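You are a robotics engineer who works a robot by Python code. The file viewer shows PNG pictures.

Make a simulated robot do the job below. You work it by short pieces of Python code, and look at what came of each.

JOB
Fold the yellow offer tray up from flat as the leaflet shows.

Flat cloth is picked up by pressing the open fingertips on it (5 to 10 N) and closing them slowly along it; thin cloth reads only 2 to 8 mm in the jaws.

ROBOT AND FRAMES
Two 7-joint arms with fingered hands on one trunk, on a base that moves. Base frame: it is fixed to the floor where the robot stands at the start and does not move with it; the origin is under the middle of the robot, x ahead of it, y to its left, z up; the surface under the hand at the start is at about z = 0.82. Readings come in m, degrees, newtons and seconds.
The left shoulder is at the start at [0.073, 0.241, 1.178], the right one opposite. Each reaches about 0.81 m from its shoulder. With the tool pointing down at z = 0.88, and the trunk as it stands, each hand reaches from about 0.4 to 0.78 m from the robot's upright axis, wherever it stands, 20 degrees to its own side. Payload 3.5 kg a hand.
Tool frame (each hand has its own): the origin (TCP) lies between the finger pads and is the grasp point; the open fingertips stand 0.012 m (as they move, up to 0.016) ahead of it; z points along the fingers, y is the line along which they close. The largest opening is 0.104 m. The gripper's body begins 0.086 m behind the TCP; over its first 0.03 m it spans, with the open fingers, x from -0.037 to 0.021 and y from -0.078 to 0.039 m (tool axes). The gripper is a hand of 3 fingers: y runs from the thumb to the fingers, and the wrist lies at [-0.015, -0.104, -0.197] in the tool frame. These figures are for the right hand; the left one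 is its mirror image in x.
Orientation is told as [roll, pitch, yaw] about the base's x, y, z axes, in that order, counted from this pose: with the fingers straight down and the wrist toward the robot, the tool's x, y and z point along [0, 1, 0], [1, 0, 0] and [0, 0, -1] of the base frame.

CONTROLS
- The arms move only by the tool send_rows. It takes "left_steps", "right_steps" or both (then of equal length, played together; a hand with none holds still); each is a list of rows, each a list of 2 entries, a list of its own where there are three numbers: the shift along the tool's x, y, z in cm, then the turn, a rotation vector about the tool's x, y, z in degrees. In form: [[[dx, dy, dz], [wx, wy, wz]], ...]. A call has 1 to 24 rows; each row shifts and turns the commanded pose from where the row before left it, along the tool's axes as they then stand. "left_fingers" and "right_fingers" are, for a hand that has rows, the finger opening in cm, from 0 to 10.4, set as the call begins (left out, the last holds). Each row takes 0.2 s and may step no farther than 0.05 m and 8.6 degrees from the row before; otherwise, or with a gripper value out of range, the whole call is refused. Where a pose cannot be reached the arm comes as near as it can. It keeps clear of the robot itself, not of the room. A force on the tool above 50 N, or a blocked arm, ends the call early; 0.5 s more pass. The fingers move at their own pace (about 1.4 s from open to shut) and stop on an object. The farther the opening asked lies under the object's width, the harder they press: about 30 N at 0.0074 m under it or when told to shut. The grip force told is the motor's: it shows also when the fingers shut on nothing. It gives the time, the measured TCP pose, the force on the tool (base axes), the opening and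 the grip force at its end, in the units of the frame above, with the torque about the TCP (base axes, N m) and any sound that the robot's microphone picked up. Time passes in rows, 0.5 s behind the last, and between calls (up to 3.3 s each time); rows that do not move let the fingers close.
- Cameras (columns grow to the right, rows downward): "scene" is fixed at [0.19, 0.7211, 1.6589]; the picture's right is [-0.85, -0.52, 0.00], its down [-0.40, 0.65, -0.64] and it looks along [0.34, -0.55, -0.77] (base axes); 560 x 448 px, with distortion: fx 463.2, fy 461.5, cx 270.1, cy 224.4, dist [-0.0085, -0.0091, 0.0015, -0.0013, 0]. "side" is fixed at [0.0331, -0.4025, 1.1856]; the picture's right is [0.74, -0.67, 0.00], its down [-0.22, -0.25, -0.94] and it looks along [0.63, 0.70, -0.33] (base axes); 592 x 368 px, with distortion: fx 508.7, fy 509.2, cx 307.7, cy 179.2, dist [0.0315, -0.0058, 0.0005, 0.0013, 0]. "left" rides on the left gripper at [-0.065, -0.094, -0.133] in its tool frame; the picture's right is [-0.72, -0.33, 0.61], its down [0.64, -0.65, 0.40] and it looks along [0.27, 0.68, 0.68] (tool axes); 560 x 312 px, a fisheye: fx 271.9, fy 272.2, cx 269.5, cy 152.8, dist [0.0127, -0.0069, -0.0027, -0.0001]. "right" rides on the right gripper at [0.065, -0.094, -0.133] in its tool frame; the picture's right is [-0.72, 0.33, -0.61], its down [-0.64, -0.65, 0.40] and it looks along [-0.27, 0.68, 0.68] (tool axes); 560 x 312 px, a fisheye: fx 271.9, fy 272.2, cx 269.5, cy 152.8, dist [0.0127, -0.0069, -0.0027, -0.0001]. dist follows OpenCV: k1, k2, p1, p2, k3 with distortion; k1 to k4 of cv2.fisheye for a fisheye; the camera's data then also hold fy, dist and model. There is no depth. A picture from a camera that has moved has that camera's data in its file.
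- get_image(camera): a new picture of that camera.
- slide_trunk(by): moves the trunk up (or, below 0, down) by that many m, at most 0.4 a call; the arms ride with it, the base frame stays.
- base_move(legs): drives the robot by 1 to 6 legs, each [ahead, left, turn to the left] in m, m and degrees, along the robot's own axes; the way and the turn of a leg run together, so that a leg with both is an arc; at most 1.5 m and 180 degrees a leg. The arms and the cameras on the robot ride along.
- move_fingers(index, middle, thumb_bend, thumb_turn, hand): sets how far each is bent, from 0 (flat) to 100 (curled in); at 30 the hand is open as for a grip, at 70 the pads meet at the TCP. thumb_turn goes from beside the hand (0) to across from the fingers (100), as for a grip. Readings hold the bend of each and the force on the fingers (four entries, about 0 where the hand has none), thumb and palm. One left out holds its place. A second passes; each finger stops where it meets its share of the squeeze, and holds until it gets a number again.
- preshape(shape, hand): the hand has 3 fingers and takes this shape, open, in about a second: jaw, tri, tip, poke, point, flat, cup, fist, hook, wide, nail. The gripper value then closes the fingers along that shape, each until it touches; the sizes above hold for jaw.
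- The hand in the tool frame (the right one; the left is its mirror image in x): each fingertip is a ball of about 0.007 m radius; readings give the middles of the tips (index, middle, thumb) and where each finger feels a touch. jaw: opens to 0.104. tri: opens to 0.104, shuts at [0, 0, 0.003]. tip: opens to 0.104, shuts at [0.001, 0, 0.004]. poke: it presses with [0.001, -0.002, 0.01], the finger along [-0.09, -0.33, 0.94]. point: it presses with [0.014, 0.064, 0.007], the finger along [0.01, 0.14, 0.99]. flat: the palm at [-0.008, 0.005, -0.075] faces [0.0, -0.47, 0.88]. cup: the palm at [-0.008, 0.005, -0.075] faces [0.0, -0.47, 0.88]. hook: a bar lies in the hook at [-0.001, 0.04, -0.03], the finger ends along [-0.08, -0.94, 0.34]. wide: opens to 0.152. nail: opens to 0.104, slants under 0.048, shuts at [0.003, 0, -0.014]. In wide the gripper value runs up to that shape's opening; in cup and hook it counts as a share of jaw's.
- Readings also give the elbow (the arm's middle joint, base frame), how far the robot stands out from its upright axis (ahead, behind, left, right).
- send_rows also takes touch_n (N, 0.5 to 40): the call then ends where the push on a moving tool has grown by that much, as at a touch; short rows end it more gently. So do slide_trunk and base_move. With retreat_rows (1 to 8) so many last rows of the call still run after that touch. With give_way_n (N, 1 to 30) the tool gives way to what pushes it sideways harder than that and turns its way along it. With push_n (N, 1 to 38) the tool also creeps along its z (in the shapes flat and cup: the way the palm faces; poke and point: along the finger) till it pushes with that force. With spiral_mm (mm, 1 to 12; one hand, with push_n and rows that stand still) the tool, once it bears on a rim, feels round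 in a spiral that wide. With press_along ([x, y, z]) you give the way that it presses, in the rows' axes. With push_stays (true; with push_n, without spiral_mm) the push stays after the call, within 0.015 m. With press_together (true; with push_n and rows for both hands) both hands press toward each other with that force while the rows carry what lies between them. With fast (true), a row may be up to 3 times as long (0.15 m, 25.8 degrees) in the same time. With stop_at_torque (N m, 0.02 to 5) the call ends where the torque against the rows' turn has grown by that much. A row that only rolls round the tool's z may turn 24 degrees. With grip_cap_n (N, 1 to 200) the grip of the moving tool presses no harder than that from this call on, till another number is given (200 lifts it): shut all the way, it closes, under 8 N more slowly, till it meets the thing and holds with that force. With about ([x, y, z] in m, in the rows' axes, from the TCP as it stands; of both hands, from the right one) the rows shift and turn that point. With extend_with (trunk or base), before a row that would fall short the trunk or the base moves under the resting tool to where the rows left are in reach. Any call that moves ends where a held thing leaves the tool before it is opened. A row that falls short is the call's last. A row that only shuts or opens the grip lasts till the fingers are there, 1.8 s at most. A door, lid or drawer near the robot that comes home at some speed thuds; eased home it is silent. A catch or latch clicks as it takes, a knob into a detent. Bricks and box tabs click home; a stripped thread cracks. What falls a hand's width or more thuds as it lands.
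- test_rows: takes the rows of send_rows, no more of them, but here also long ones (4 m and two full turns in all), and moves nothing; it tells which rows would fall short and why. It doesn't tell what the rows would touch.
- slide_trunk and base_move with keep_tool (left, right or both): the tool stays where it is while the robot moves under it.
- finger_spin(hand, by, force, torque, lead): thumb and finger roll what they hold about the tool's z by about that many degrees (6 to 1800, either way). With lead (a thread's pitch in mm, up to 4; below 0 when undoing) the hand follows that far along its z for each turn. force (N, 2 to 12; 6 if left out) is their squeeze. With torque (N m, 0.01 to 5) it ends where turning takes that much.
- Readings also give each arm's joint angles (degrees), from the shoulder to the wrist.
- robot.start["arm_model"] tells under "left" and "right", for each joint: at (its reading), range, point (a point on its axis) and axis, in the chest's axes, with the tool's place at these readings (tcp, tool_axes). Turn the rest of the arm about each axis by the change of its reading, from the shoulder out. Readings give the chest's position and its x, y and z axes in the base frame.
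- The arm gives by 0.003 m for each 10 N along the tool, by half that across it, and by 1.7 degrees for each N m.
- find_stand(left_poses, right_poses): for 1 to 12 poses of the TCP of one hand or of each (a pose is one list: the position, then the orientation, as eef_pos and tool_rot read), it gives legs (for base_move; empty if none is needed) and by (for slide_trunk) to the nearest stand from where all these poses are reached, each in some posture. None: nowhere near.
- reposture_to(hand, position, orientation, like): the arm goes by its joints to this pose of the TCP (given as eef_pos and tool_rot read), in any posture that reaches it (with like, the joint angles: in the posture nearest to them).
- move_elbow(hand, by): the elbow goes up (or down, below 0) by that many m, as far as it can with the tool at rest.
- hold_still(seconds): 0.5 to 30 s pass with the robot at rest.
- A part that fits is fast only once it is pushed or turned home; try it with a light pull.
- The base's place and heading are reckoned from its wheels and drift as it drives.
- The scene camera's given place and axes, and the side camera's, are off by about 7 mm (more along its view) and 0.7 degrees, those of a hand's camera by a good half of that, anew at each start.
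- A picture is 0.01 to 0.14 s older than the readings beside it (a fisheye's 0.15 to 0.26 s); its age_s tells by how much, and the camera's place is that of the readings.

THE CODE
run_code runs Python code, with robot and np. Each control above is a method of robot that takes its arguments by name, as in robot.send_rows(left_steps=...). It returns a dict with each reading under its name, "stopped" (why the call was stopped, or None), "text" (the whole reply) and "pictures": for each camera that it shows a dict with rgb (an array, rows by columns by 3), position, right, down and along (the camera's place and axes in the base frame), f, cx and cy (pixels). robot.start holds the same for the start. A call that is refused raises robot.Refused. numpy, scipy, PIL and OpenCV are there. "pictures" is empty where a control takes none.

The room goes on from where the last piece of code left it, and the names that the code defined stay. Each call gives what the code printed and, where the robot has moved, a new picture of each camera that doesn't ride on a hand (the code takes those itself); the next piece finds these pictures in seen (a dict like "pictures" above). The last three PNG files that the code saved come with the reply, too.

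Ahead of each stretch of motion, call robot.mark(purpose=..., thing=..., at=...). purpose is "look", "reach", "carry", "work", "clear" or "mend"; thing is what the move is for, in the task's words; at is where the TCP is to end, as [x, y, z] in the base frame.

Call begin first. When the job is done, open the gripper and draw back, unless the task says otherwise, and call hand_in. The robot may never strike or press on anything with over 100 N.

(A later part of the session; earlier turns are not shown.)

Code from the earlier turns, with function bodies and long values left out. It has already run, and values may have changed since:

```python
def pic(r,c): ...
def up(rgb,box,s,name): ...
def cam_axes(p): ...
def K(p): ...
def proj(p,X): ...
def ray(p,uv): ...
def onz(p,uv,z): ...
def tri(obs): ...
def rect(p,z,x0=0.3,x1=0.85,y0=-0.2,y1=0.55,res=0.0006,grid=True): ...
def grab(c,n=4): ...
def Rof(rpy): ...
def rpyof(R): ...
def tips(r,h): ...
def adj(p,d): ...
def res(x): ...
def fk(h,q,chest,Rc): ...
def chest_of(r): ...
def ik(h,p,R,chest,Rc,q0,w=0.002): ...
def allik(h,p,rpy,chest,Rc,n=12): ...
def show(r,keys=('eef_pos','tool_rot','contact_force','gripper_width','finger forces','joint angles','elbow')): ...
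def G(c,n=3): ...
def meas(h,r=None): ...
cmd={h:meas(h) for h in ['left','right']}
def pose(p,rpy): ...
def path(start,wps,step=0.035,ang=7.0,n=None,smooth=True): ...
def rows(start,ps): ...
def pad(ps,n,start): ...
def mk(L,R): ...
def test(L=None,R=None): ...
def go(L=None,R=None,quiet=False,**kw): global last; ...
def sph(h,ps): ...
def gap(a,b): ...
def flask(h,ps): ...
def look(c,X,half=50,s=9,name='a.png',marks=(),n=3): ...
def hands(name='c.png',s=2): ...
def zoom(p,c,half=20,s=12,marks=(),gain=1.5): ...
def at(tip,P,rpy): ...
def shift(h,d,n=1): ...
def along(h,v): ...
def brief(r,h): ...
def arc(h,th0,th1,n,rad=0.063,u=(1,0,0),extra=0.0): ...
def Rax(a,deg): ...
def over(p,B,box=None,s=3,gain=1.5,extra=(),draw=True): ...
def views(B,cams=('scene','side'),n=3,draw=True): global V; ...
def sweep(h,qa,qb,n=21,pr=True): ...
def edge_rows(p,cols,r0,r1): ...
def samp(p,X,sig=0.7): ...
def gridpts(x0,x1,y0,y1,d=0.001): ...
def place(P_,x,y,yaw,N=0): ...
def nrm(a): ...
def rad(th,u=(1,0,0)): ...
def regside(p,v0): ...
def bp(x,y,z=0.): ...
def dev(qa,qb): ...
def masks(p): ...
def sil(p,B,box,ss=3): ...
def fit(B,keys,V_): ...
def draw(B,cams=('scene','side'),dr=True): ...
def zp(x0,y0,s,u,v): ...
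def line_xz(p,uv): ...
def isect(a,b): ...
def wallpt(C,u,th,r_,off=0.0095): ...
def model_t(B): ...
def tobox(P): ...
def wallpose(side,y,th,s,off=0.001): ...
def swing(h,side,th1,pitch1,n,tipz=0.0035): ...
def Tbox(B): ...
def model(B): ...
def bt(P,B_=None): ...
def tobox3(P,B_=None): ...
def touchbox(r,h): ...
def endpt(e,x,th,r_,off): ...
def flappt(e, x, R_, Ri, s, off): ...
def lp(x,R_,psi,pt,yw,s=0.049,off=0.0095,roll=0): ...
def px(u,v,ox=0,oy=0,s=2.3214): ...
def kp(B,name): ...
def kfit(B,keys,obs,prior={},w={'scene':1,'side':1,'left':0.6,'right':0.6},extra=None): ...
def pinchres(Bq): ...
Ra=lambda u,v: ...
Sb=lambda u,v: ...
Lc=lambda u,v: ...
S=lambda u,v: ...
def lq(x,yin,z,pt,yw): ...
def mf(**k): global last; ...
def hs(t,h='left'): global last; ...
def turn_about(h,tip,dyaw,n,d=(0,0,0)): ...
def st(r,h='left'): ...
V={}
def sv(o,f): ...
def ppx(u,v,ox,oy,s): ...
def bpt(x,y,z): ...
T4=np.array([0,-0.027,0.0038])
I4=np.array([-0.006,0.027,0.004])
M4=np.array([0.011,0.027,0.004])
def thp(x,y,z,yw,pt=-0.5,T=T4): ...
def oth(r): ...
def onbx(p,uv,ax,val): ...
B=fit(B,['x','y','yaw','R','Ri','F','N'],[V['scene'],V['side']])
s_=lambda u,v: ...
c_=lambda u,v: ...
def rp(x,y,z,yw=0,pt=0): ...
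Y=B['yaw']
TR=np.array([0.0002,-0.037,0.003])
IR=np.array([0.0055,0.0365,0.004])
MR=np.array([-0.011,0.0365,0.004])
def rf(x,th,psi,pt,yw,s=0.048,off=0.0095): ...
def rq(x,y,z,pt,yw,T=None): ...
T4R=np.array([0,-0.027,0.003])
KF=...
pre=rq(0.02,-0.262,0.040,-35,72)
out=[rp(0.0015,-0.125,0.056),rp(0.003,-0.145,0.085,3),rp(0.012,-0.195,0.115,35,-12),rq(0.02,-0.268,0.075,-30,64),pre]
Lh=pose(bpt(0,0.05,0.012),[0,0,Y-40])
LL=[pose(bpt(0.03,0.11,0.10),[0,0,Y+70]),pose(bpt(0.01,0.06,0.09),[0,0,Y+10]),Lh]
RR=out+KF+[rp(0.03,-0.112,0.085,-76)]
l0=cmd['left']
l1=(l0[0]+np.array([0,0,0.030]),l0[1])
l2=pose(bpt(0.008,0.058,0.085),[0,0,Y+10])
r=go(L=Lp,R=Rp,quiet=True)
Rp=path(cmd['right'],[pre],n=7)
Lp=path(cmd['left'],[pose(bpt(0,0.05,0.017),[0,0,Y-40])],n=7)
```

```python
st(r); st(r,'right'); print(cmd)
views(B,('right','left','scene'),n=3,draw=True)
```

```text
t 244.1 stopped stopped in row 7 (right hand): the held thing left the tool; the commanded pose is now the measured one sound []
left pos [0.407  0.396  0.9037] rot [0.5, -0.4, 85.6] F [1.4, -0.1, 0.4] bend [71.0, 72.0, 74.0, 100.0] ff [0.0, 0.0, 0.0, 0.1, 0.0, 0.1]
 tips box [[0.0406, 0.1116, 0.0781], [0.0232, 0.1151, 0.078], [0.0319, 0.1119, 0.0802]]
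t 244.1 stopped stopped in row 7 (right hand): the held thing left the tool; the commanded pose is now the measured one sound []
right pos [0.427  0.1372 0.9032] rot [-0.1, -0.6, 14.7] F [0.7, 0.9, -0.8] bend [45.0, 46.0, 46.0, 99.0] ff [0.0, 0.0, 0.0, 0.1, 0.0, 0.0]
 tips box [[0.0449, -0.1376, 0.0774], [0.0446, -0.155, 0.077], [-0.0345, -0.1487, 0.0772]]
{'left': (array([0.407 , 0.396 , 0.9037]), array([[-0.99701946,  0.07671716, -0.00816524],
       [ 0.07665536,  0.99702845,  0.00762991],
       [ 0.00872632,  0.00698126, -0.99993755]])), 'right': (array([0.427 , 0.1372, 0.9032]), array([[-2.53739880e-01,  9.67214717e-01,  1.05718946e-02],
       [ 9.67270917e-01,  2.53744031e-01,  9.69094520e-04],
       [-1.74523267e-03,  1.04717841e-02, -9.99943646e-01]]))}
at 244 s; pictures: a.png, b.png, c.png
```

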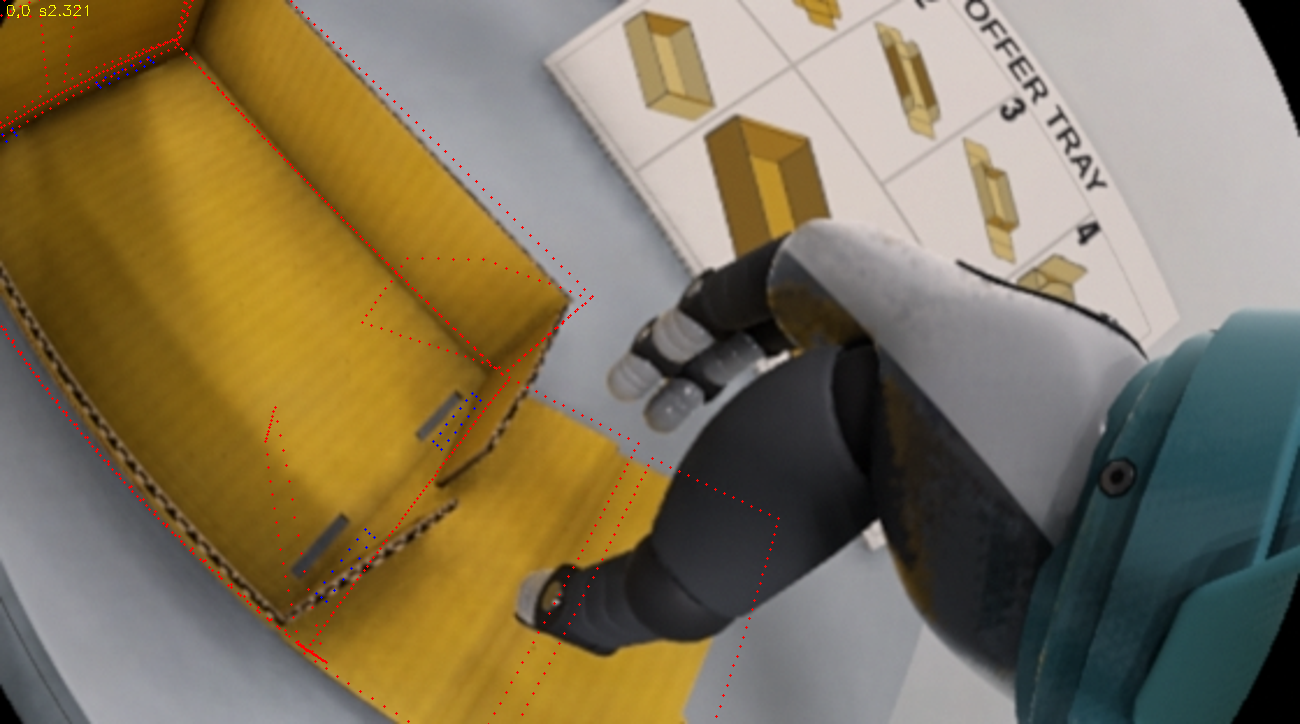

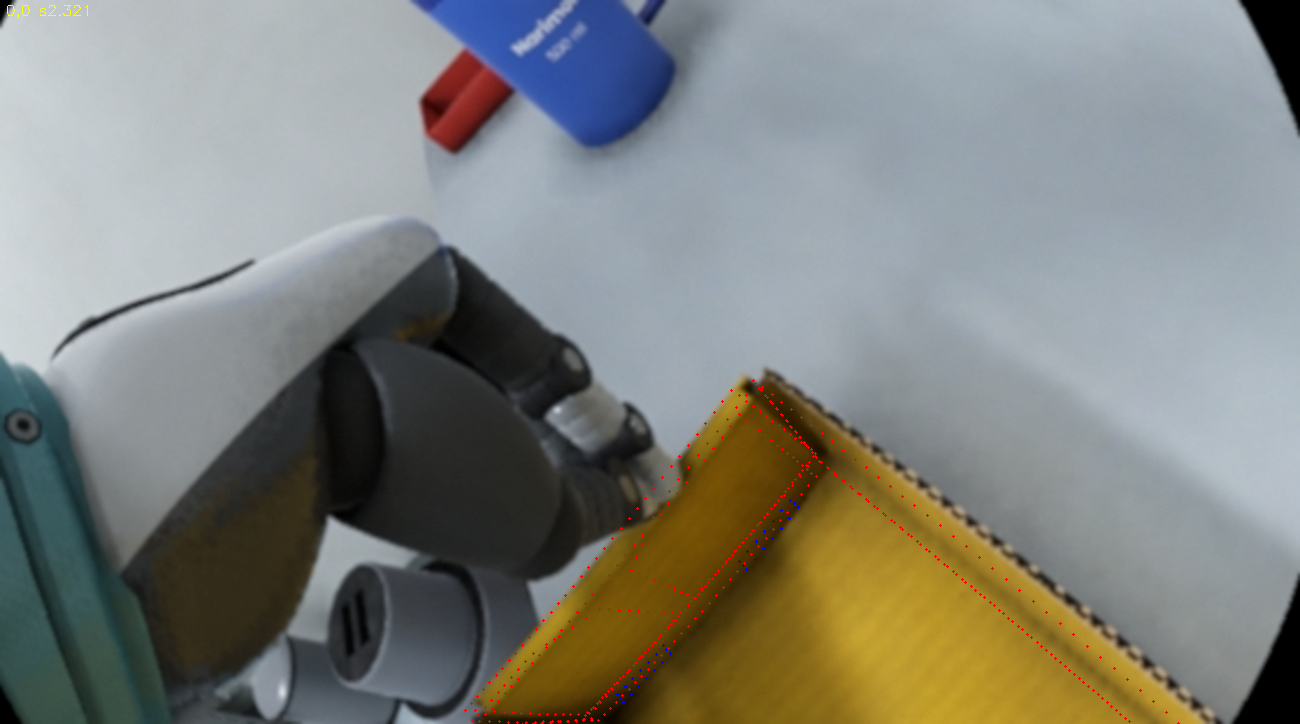

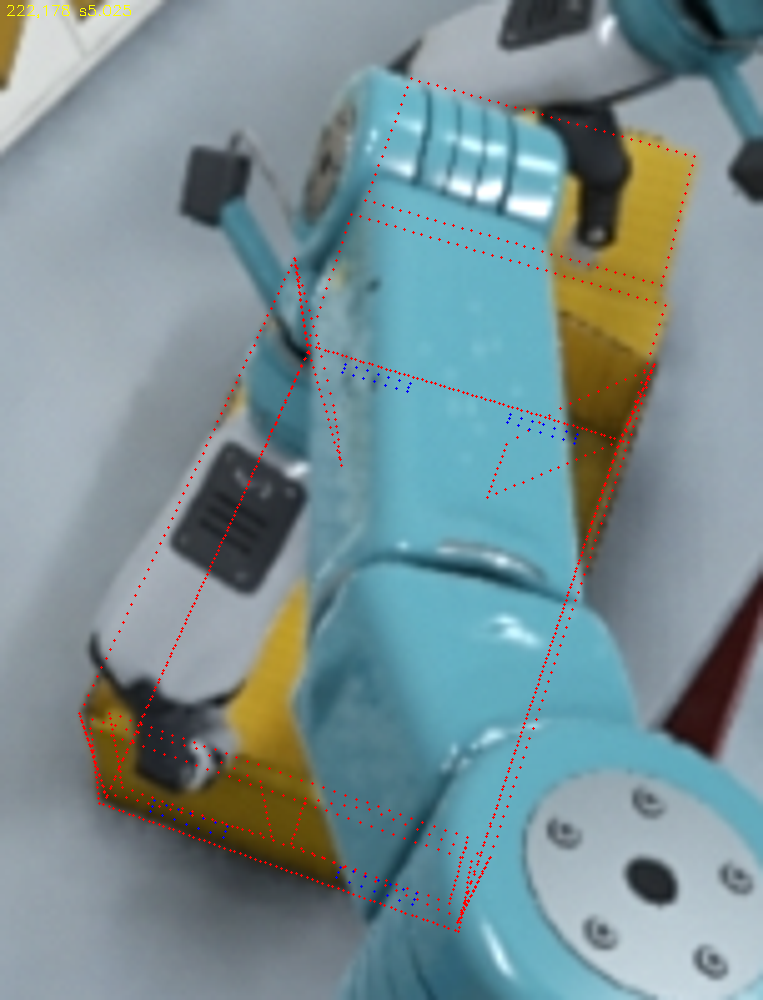

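```python
q=robot.get_image(camera='right'); print([k for k in q.keys()]); pq=q['pictures']['right']; print(pq['position'],pq['age_s'])
P,Rm=cmd['right']; print(P+Rm@np.array([0.065,-0.094,-0.133]))
views(B,('right','left','side'),n=3,draw=True); print(V['right']['position'])
```

```text
['stopped', 'text', 'taken', 'pictures']
[0.3179 0.176  1.0375] 0.244
[0.31818266 0.17609178 1.03509472]
[0.31488603 0.17585775 1.04284031]
at 244 s; pictures: a.png, b.png, c.png
```

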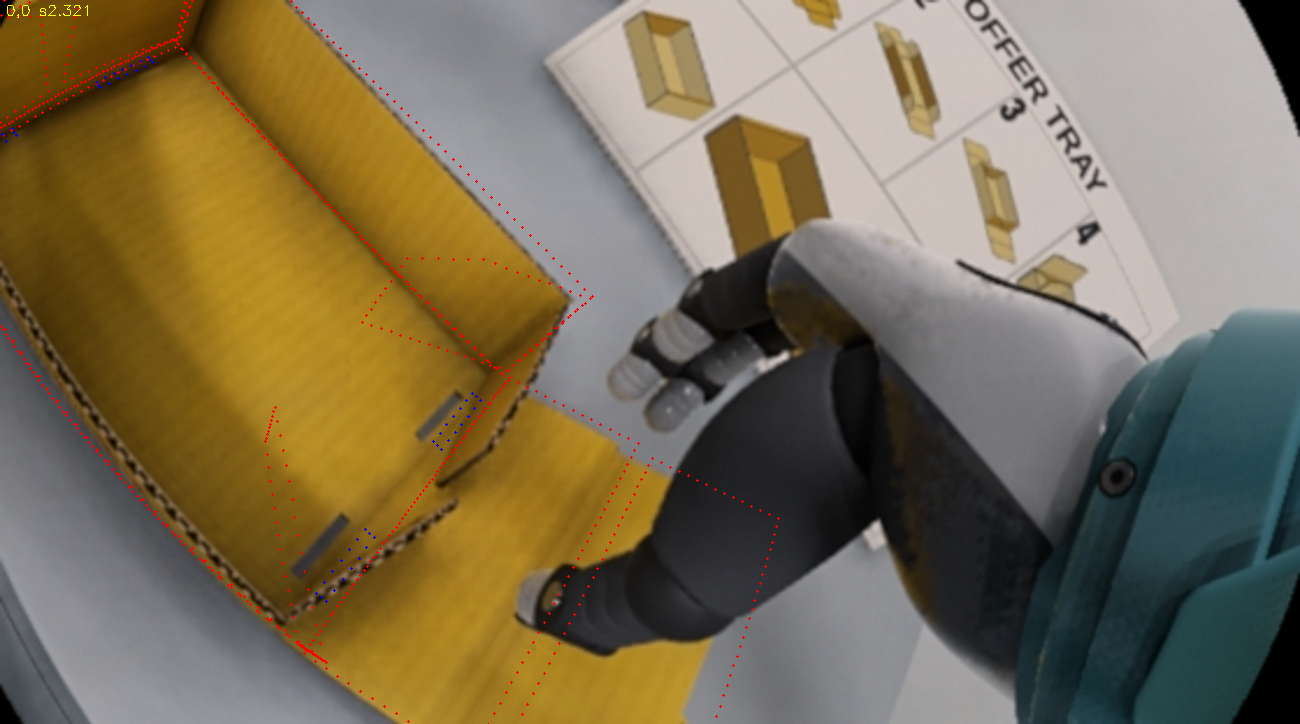

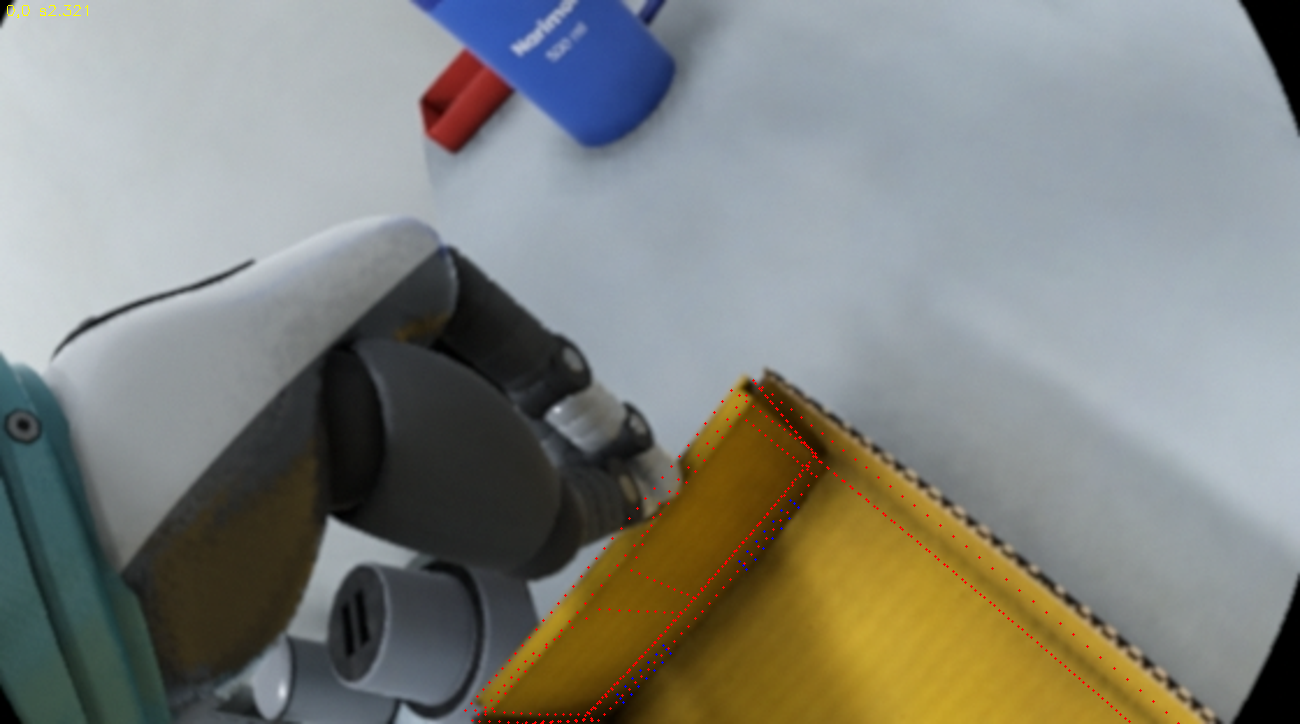

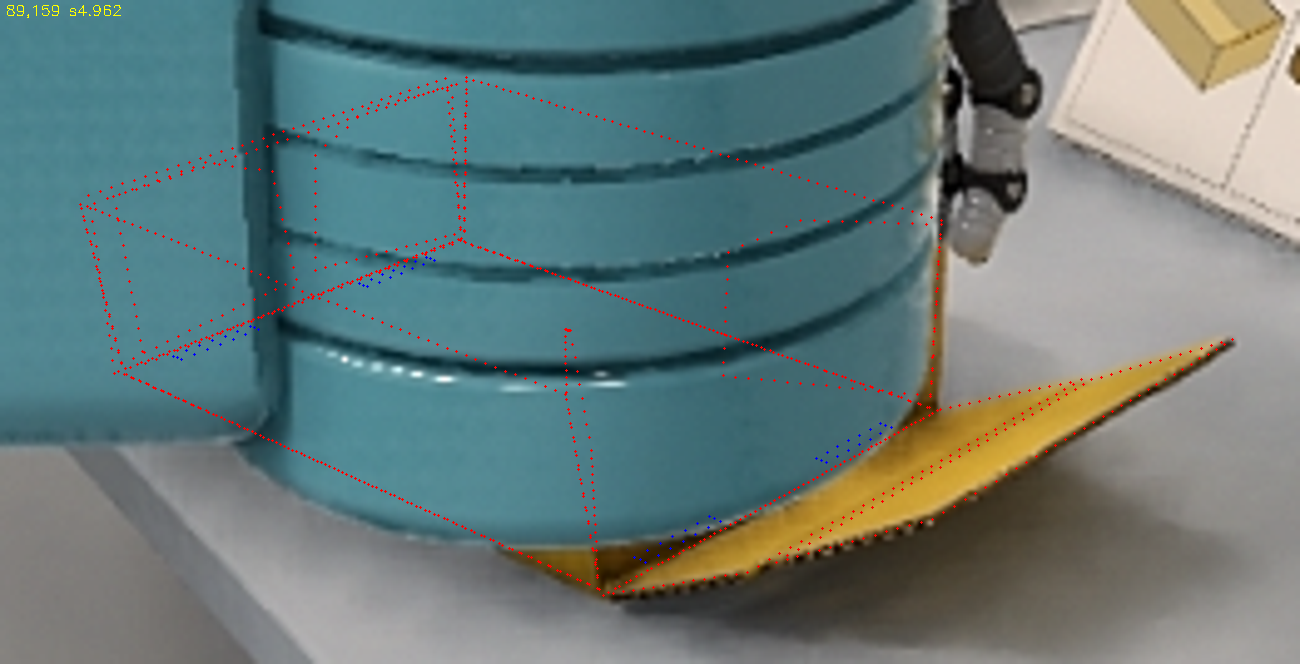

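```python
B['NR']=79; B['FR']=80
Rp=path(cmd['right'],out[2:4],n=9)
l0=cmd['left']; l1=(l0[0]+np.array([0,-0.002,0.016]),Rof([0.3,-0.3,80]))
Lp=path(l0,[l1,l2],n=9)
print(len(Rp),len(Lp),min(float(gap(a,b)[0]) for a,b in zip(Lp,Rp)))
Rp2=path(Rp[-1],[pre],n=7); Lp2=path(Lp[-1],[pose(bpt(0,0.05,0.017),[0,0,Y-40])],n=7)
rw=mk(Lp+Lp2,Rp+Rp2)
print([round(float(np.linalg.norm(x[1])),1) for x in rw['left_steps']],[round(float(np.linalg.norm(x[1])),1) for x in rw['right_steps']])
print([round(float(np.linalg.norm(x[0])),1) for x in rw['right_steps']])
for p in Rp+Rp2:
    P,Rm=p; print([np.round(tobox3(P+Rm@t),3).tolist() for t in (IR,MR,TR)])
for p in Lp+Lp2:
    P,Rm=p; print('L',[np.round(tobox3(P+Rm@t),3).tolist() for t in (I4,M4,T4)])
```

```text
9 9 0.091
[7.2, 7.2, 7.2, 7.2, 7.2, 7.2, 7.2, 7.2, 7.2, 7.1, 7.1, 7.1, 7.1, 7.1, 7.1, 7.1] [7.5, 7.5, 7.5, 7.5, 7.4, 7.5, 7.5, 7.5, 7.5, 1.3, 1.3, 1.3, 1.3, 1.3, 1.3, 1.3]
[1.7, 1.5, 1.3, 1.2, 1.1, 1.1, 1.2, 1.3, 1.4, 0.5, 0.5, 0.5, 0.5, 0.5, 0.5, 0.5]
[[0.041, -0.145, 0.091], [0.044, -0.162, 0.091], [-0.03, -0.164, 0.088]]
[[0.04, -0.152, 0.103], [0.045, -0.168, 0.103], [-0.028, -0.18, 0.097]]
[[0.04, -0.159, 0.112], [0.046, -0.174, 0.112], [-0.024, -0.195, 0.103]]
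[[0.039, -0.166, 0.118], [0.048, -0.18, 0.118], [-0.02, -0.209, 0.105]]
[[0.039, -0.174, 0.12], [0.049, -0.187, 0.12], [-0.014, -0.222, 0.103]]
[[0.039, -0.182, 0.121], [0.051, -0.194, 0.121], [-0.007, -0.235, 0.099]]
[[0.04, -0.19, 0.12], [0.053, -0.201, 0.12], [0.001, -0.247, 0.094]]
[[0.041, -0.199, 0.117], [0.055, -0.208, 0.117], [0.01, -0.258, 0.086]]
[[0.043, -0.208, 0.111], [0.058, -0.215, 0.111], [0.02, -0.268, 0.075]]
[[0.042, -0.207, 0.107], [0.057, -0.214, 0.107], [0.02, -0.267, 0.07]]
[[0.041, -0.206, 0.102], [0.056, -0.213, 0.102], [0.02, -0.266, 0.065]]
[[0.039, -0.206, 0.098], [0.054, -0.212, 0.098], [0.02, -0.266, 0.06]]
[[0.038, -0.205, 0.094], [0.053, -0.211, 0.094], [0.02, -0.265, 0.055]]
[[0.036, -0.204, 0.09], [0.052, -0.21, 0.09], [0.02, -0.264, 0.05]]
[[0.035, -0.203, 0.086], [0.051, -0.209, 0.086], [0.02, -0.263, 0.045]]
[[0.034, -0.203, 0.081], [0.049, -0.208, 0.081], [0.02, -0.262, 0.04]]
L [[0.05, 0.132, 0.093], [0.034, 0.138, 0.093], [0.023, 0.084, 0.093]]
L [[0.051, 0.126, 0.093], [0.036, 0.134, 0.093], [0.019, 0.082, 0.093]]
L [[0.052, 0.119, 0.093], [0.038, 0.129, 0.093], [0.015, 0.079, 0.093]]
L [[0.052, 0.111, 0.093], [0.039, 0.123, 0.093], [0.01, 0.076, 0.093]]
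L [[0.05, 0.102, 0.092], [0.04, 0.115, 0.092], [0.005, 0.073, 0.092]]
L [[0.048, 0.092, 0.09], [0.039, 0.107, 0.09], [-0.001, 0.069, 0.09]]
L [[0.045, 0.081, 0.088], [0.038, 0.097, 0.088], [-0.007, 0.064, 0.088]]
L [[0.041, 0.07, 0.085], [0.036, 0.086, 0.085], [-0.012, 0.059, 0.085]]
L [[0.036, 0.057, 0.081], [0.033, 0.074, 0.081], [-0.019, 0.053, 0.081]]
L [[0.034, 0.052, 0.071], [0.033, 0.069, 0.071], [-0.02, 0.056, 0.071]]
L [[0.032, 0.048, 0.062], [0.033, 0.065, 0.062], [-0.021, 0.058, 0.062]]
L [[0.03, 0.043, 0.052], [0.033, 0.06, 0.052], [-0.022, 0.06, 0.052]]
L [[0.027, 0.039, 0.042], [0.033, 0.055, 0.042], [-0.022, 0.062, 0.042]]
L [[0.024, 0.035, 0.032], [0.031, 0.05, 0.032], [-0.022, 0.064, 0.033]]
L [[0.021, 0.031, 0.023], [0.03, 0.046, 0.023], [-0.022, 0.066, 0.023]]
L [[0.017, 0.028, 0.013], [0.028, 0.041, 0.013], [-0.021, 0.067, 0.013]]
at 244 s; pictures: none, as the robot has not moved
```

```python
robot.mark(purpose='reach',thing='right inner flap of the offer tray',at=[float(v) for v in pre[0]])
r=go(L=Lp+Lp2,R=Rp+Rp2,quiet=True,left_fingers=4.0,right_fingers=6.0); st(r); st(r,'right'); oth(r)
if not r['stopped'] and abs(r['left_contact_force'][2])<10:
    robot.mark(purpose='work',thing='floor of the offer tray (hold it down)',at=[float(v) for v in bpt(0,0.05,0.012)])
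    r=robot.send_rows(left_steps=[[[0,0,0],[0,0,0]]]*4,push_n=22,push_stays=True); st(r); oth(r)
views(B,('right','side','scene'),n=3,draw=True)
```

```text
t 248.6 stopped None sound []
left pos [0.3807 0.3262 0.8408] rot [0.5, -0.2, -29.1] F [0.5, 0.1, 0.0] bend [54.0, 54.0, 55.0, 100.0] ff [0.0, 0.0, 0.0, 0.0, 0.0, 0.1]
 tips box [[0.0126, 0.0257, 0.0141], [0.0232, 0.0397, 0.0144], [-0.0259, 0.0665, 0.0151]]
t 248.6 stopped None sound []
right pos [0.4645 0.0551 0.8895] rot [-0.3, -35.0, 83.1] F [0.3, -0.2, -0.5] bend [47.0, 47.0, 48.0, 100.0] ff [0.1, 0.0, 0.0, 0.0, 0.1, 0.1]
 tips box [[0.0305, -0.2005, 0.0851], [0.0473, -0.2061, 0.085], [0.0177, -0.2629, 0.0431]]
['t: 248.6']
t 250.0 stopped None sound []
left pos [0.3812 0.3243 0.8354] rot [0.2, -0.3, -29.2] F [-1.1, 1.8, 21.3] bend [56.0, 55.0, 53.0, 100.0] ff [2.5, 1.0, 0.0, 0.0, 17.8, 0.1]
 tips box [[0.0118, 0.0254, 0.0082], [0.0233, 0.0376, 0.009], [-0.0261, 0.0659, 0.0109]]
['t: 250.0']
at 250 s; pictures: scene, side, a.png, b.png, c.png
```

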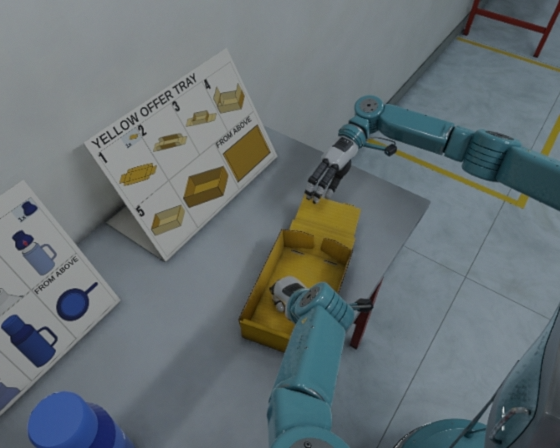

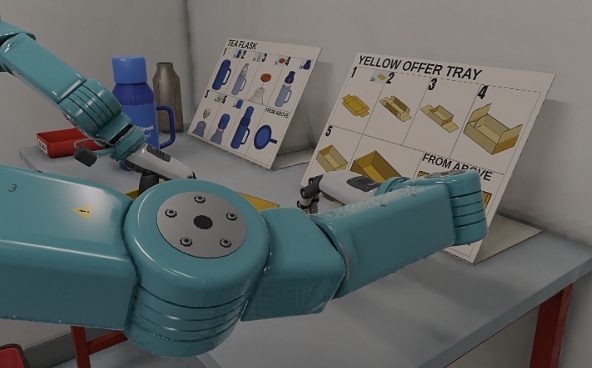

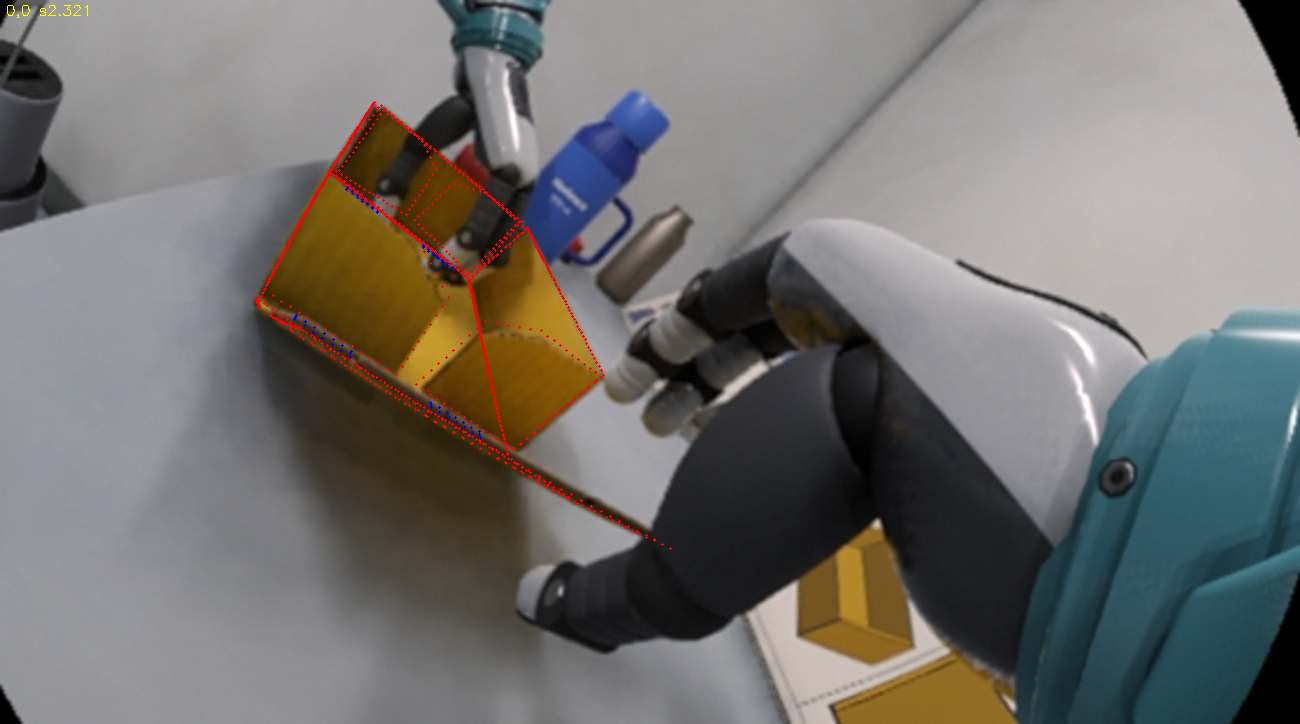

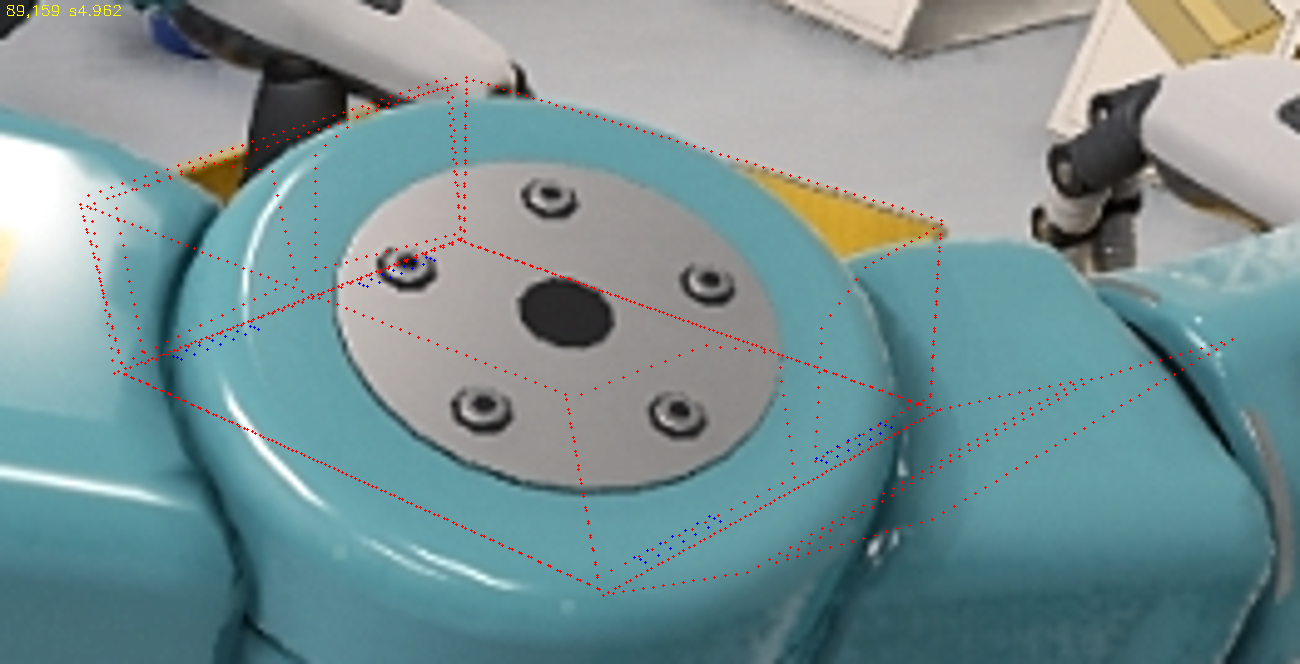

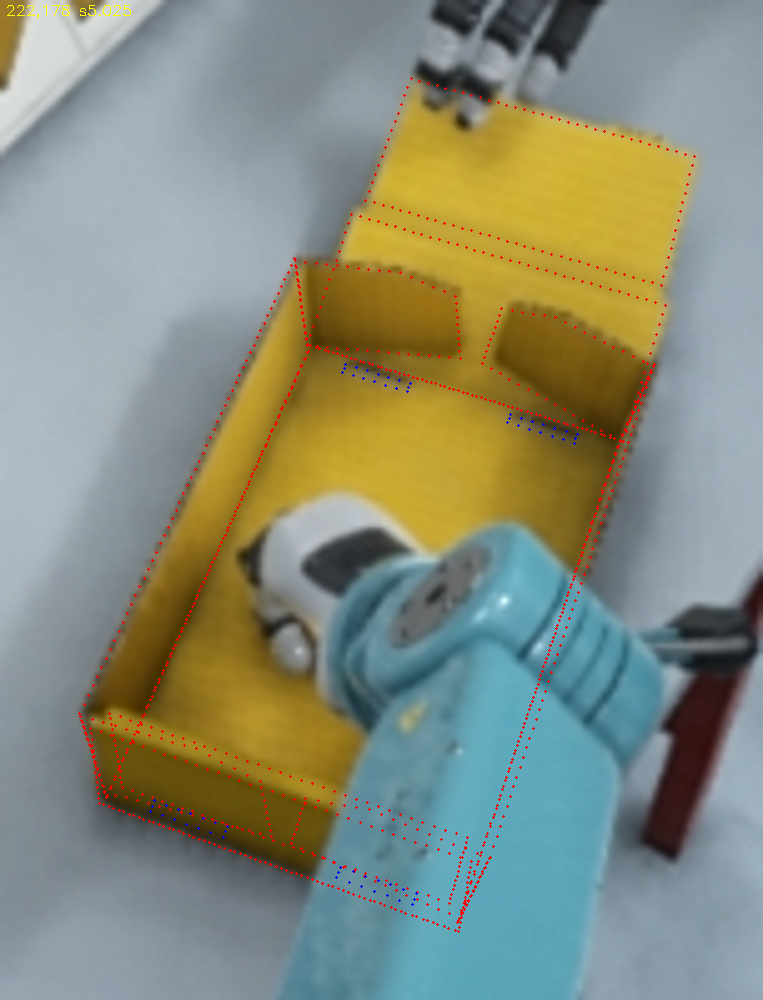

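```python
r=robot.send_rows(left_steps=[[[0,0,0],[1.3,0,0]]]*2,push_n=23,push_stays=True); st(r)
cmd['right']=(np.array(r['right_eef_pos']),Rof(r['right_tool_rot']))
k0=rf(0.02,25,4,-35,72,s=0.048,off=0.0115)
Rp=path(cmd['right'],[k0]+KF[1:6],n=14)
rw=mk(None,Rp); print([round(float(np.linalg.norm(x[1])),1) for x in rw['right_steps']],[round(float(np.linalg.norm(x[0])),1) for x in rw['right_steps']])
print([np.round(tobox3(p[0]+p[1]@TR),3).tolist() for p in Rp])
robot.mark(purpose='work',thing='right end wall and inner flap of the offer tray',at=[float(v) for v in Rp[-1][0]])
r=go(R=Rp,quiet=True); st(r,'right'); st(r); oth(r)
B['R']=90; B['Ri']=45; B['NR']=91; B['FR']=91
views(B,('right','left','scene'),n=3,draw=True)
```

```text
t 250.9 stopped None sound []
left pos [0.3826 0.3222 0.8337] rot [0.1, 1.2, -29.4] F [-0.8, 1.5, 21.6] bend [56.0, 56.0, 55.0, 100.0] ff [12.5, 5.2, 0.0, 0.0, 4.1, 0.0]
 tips box [[0.0115, 0.0228, 0.0075], [0.0235, 0.0354, 0.0077], [-0.0256, 0.061, 0.0096]]
[0.3, 2.0, 3.3, 4.8, 5.0, 5.1, 5.1, 5.1, 5.1, 5.1, 5.1, 5.1, 5.1, 5.1] [2.7, 2.1, 2.7, 2.6, 1.9, 1.6, 1.3, 1.2, 1.0, 0.7, 0.5, 0.5, 0.5, 0.4]
[[0.02, -0.234, 0.044], [0.02, -0.219, 0.059], [0.02, -0.205, 0.083], [0.02, -0.184, 0.1], [0.02, -0.166, 0.109], [0.02, -0.15, 0.115], [0.02, -0.136, 0.117], [0.02, -0.124, 0.118], [0.02, -0.113, 0.118], [0.02, -0.105, 0.118], [0.02, -0.099, 0.117], [0.02, -0.092, 0.115], [0.021, -0.087, 0.113], [0.022, -0.084, 0.11]]
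t 254.3 stopped None sound []
right pos [0.4643 0.2182 0.9396] rot [0.0, -4.9, 30.7] F [0.1, -2.1, 1.0] bend [47.0, 47.0, 48.0, 100.0] ff [0.0, 0.0, 0.1, 0.1, 2.5, 0.0]
 tips box [[0.0903, -0.0546, 0.1162], [0.0961, -0.0715, 0.1162], [0.0217, -0.0873, 0.1102]]
t 254.3 stopped None sound []
left pos [0.3829 0.3217 0.8341] rot [0.3, 0.5, -29.5] F [-1.1, 2.0, 23.6] bend [55.0, 54.0, 54.0, 100.0] ff [12.2, 10.6, 0.0, 0.0, 0.1, 0.1]
 tips box [[0.0139, 0.0217, 0.0074], [0.025, 0.0337, 0.0069], [-0.0251, 0.0612, 0.0095]]
['t: 254.3']
at 255 s; pictures: scene, side, a.png, b.png, c.png
```

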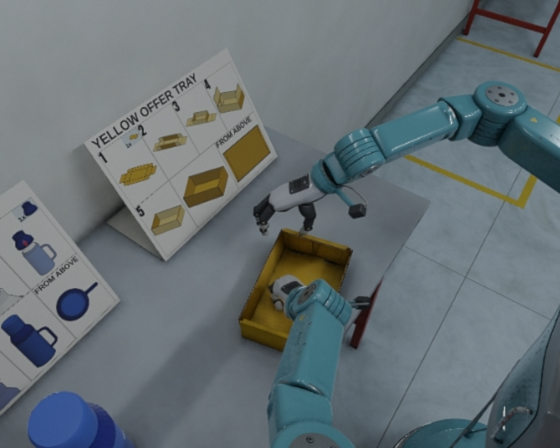

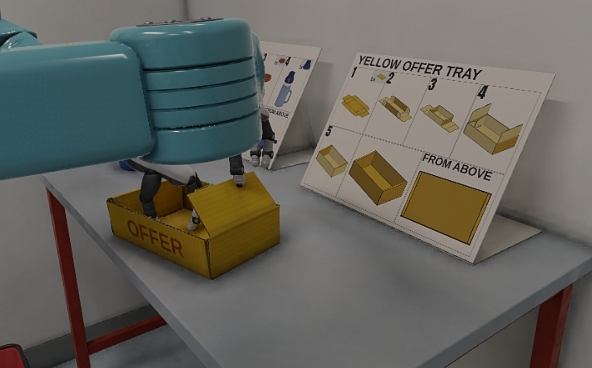

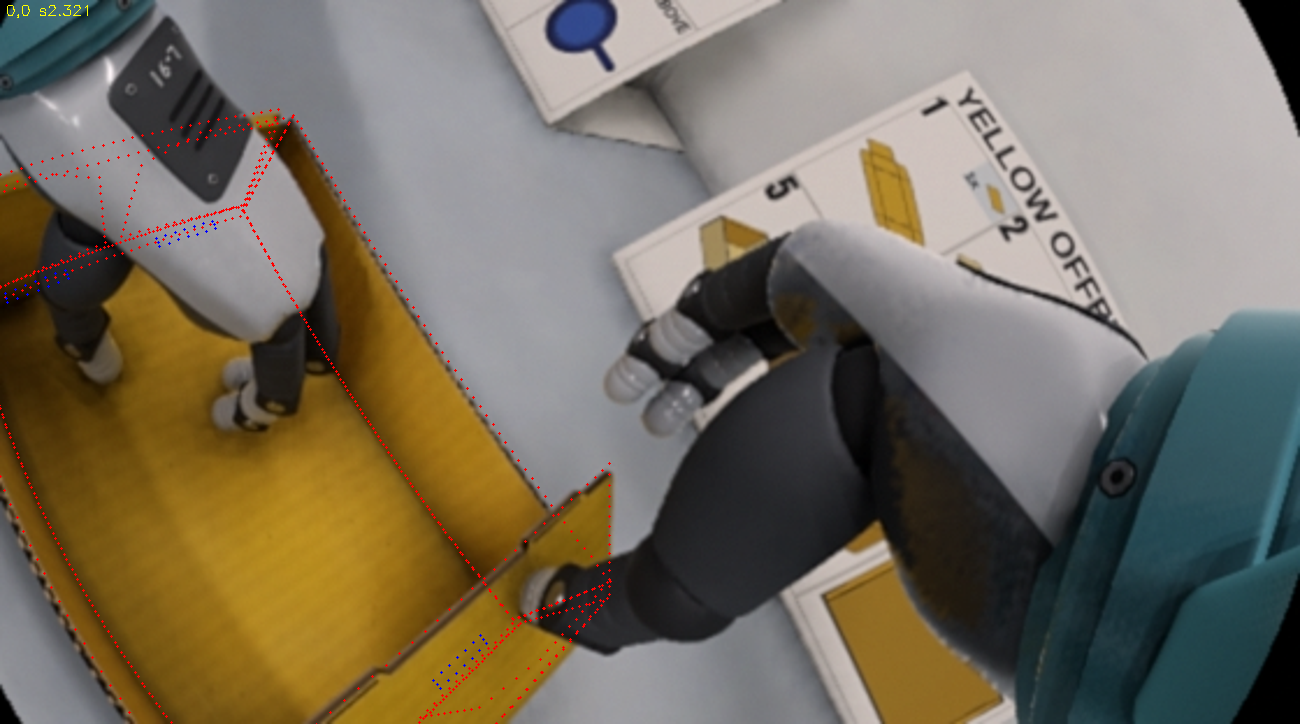

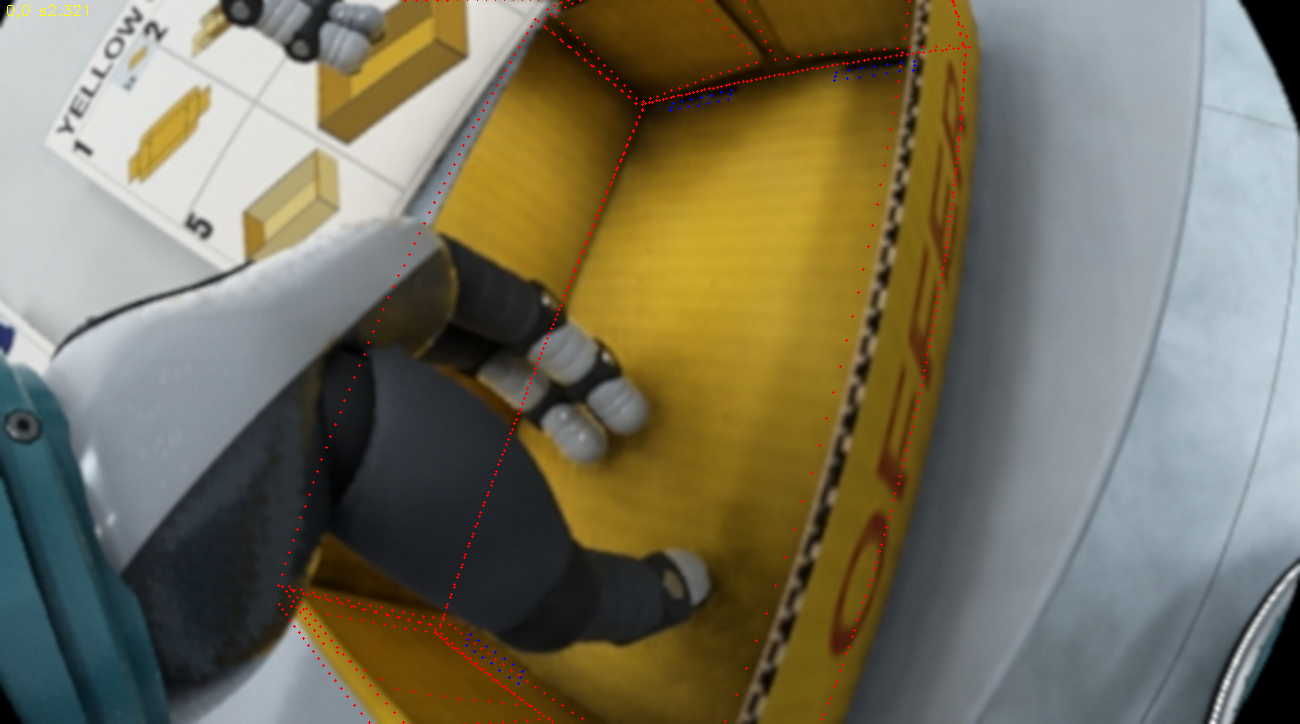

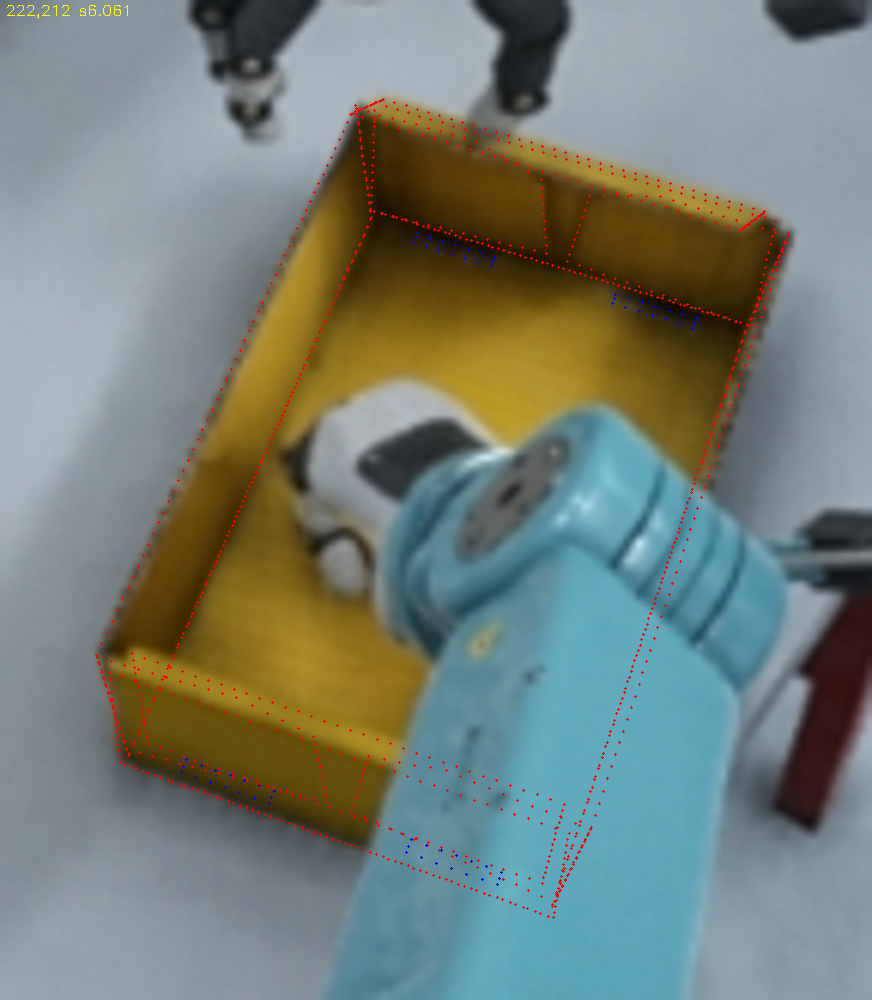

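```python
V['side']=G('side',5)
B['tip']=0
Bk=fit(dict(B,N=85,F=85),['x','y','yaw','R','Ri'],[V['scene'],V['side']])
sv(over(V['side'],Bk,s=-1,draw=True),'a.png')
Rp=path(cmd['right'],KF[6:12],n=17)
rw=mk(None,Rp); print([round(float(np.linalg.norm(x[1])),1) for x in rw['right_steps']],[round(float(np.linalg.norm(x[0])),1) for x in rw['right_steps']])
Lh=(np.array(r['left_eef_pos']),Rof(r['left_tool_rot']))
for p in Rp:
    P,Rm=p; print([np.round(tobox3(P+Rm@t),3).tolist() for t in (IR,MR,TR)],np.round(rpyof(Rm),0),round(float(gap(Lh,p)[0]),3))
test(R=Rp)
```

```text
{'x': 0.3938, 'y': 0.2758, 'yaw': 10.9044, 'N': 85, 'NR': 91, 'NL': 92.0, 'tip': 0, 'F': 85, 'FL': 92.0, 'FR': 91, 'rol': 0.0, 'z': 0.8224, 'R': 92.7027, 'Ri': 44.1117, 'L': 89.3004, 'Li': 180.0} 1628
[6.0, 6.0, 6.0, 6.0, 6.0, 6.0, 6.0, 6.0, 6.0, 6.0, 6.0, 6.0, 5.9, 6.0, 6.0, 5.9, 3.8] [0.4, 0.4, 0.3, 0.3, 0.3, 0.3, 0.3, 0.3, 0.3, 0.3, 0.4, 0.4, 0.4, 0.5, 0.7, 2.0, 2.3]
[[0.092, -0.058, 0.112], [0.096, -0.074, 0.112], [0.023, -0.081, 0.107]] [ 0. -5. 25.] 0.074
[[0.095, -0.063, 0.109], [0.097, -0.08, 0.109], [0.023, -0.079, 0.104]] [ 0. -5. 19.] 0.064
[[0.097, -0.068, 0.106], [0.097, -0.085, 0.106], [0.024, -0.076, 0.101]] [ 0. -4. 13.] 0.054
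[[0.098, -0.074, 0.103], [0.096, -0.09, 0.103], [0.024, -0.074, 0.099]] [ 0. -4.  7.] 0.046
[[0.097, -0.079, 0.1], [0.095, -0.095, 0.1], [0.024, -0.072, 0.096]] [-0. -4.  1.] 0.039
[[0.096, -0.085, 0.098], [0.092, -0.101, 0.098], [0.024, -0.07, 0.093]] [-0. -4. -5.] 0.034
[[0.095, -0.091, 0.096], [0.089, -0.107, 0.096], [0.025, -0.069, 0.091]] [ -0.  -5. -11.] 0.031
[[0.093, -0.097, 0.094], [0.085, -0.112, 0.094], [0.025, -0.068, 0.089]] [ -0.  -5. -17.] 0.031
[[0.09, -0.103, 0.092], [0.081, -0.117, 0.092], [0.026, -0.067, 0.087]] [ -0.  -5. -23.] 0.032
[[0.087, -0.109, 0.09], [0.076, -0.122, 0.09], [0.027, -0.066, 0.085]] [  0.  -5. -29.] 0.035
[[0.082, -0.114, 0.089], [0.07, -0.126, 0.089], [0.027, -0.066, 0.084]] [  0.  -5. -35.] 0.039
[[0.077, -0.119, 0.087], [0.064, -0.13, 0.087], [0.028, -0.065, 0.082]] [ -0.  -5. -41.] 0.033
[[0.072, -0.123, 0.084], [0.058, -0.132, 0.084], [0.028, -0.064, 0.08]] [  0.  -4. -47.] 0.03
[[0.067, -0.126, 0.079], [0.052, -0.134, 0.079], [0.029, -0.063, 0.077]] [  0.  -2. -52.] 0.033
[[0.061, -0.129, 0.071], [0.046, -0.135, 0.071], [0.03, -0.063, 0.071]] [  0.  -0. -58.] 0.036
[[0.056, -0.134, 0.049], [0.041, -0.138, 0.049], [0.031, -0.065, 0.054]] [  0.   3. -63.] 0.044
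[[0.055, -0.145, 0.031], [0.039, -0.149, 0.031], [0.032, -0.075, 0.032]] [  0.   0. -65.] 0.033
every row is in reach
right fingertips at the last pose, as now bent (base frame): [[0.478, 0.146, 0.851], [0.462, 0.138, 0.851], [0.441, 0.21, 0.853]]
at 255 s; pictures: scene, side, a.png
```

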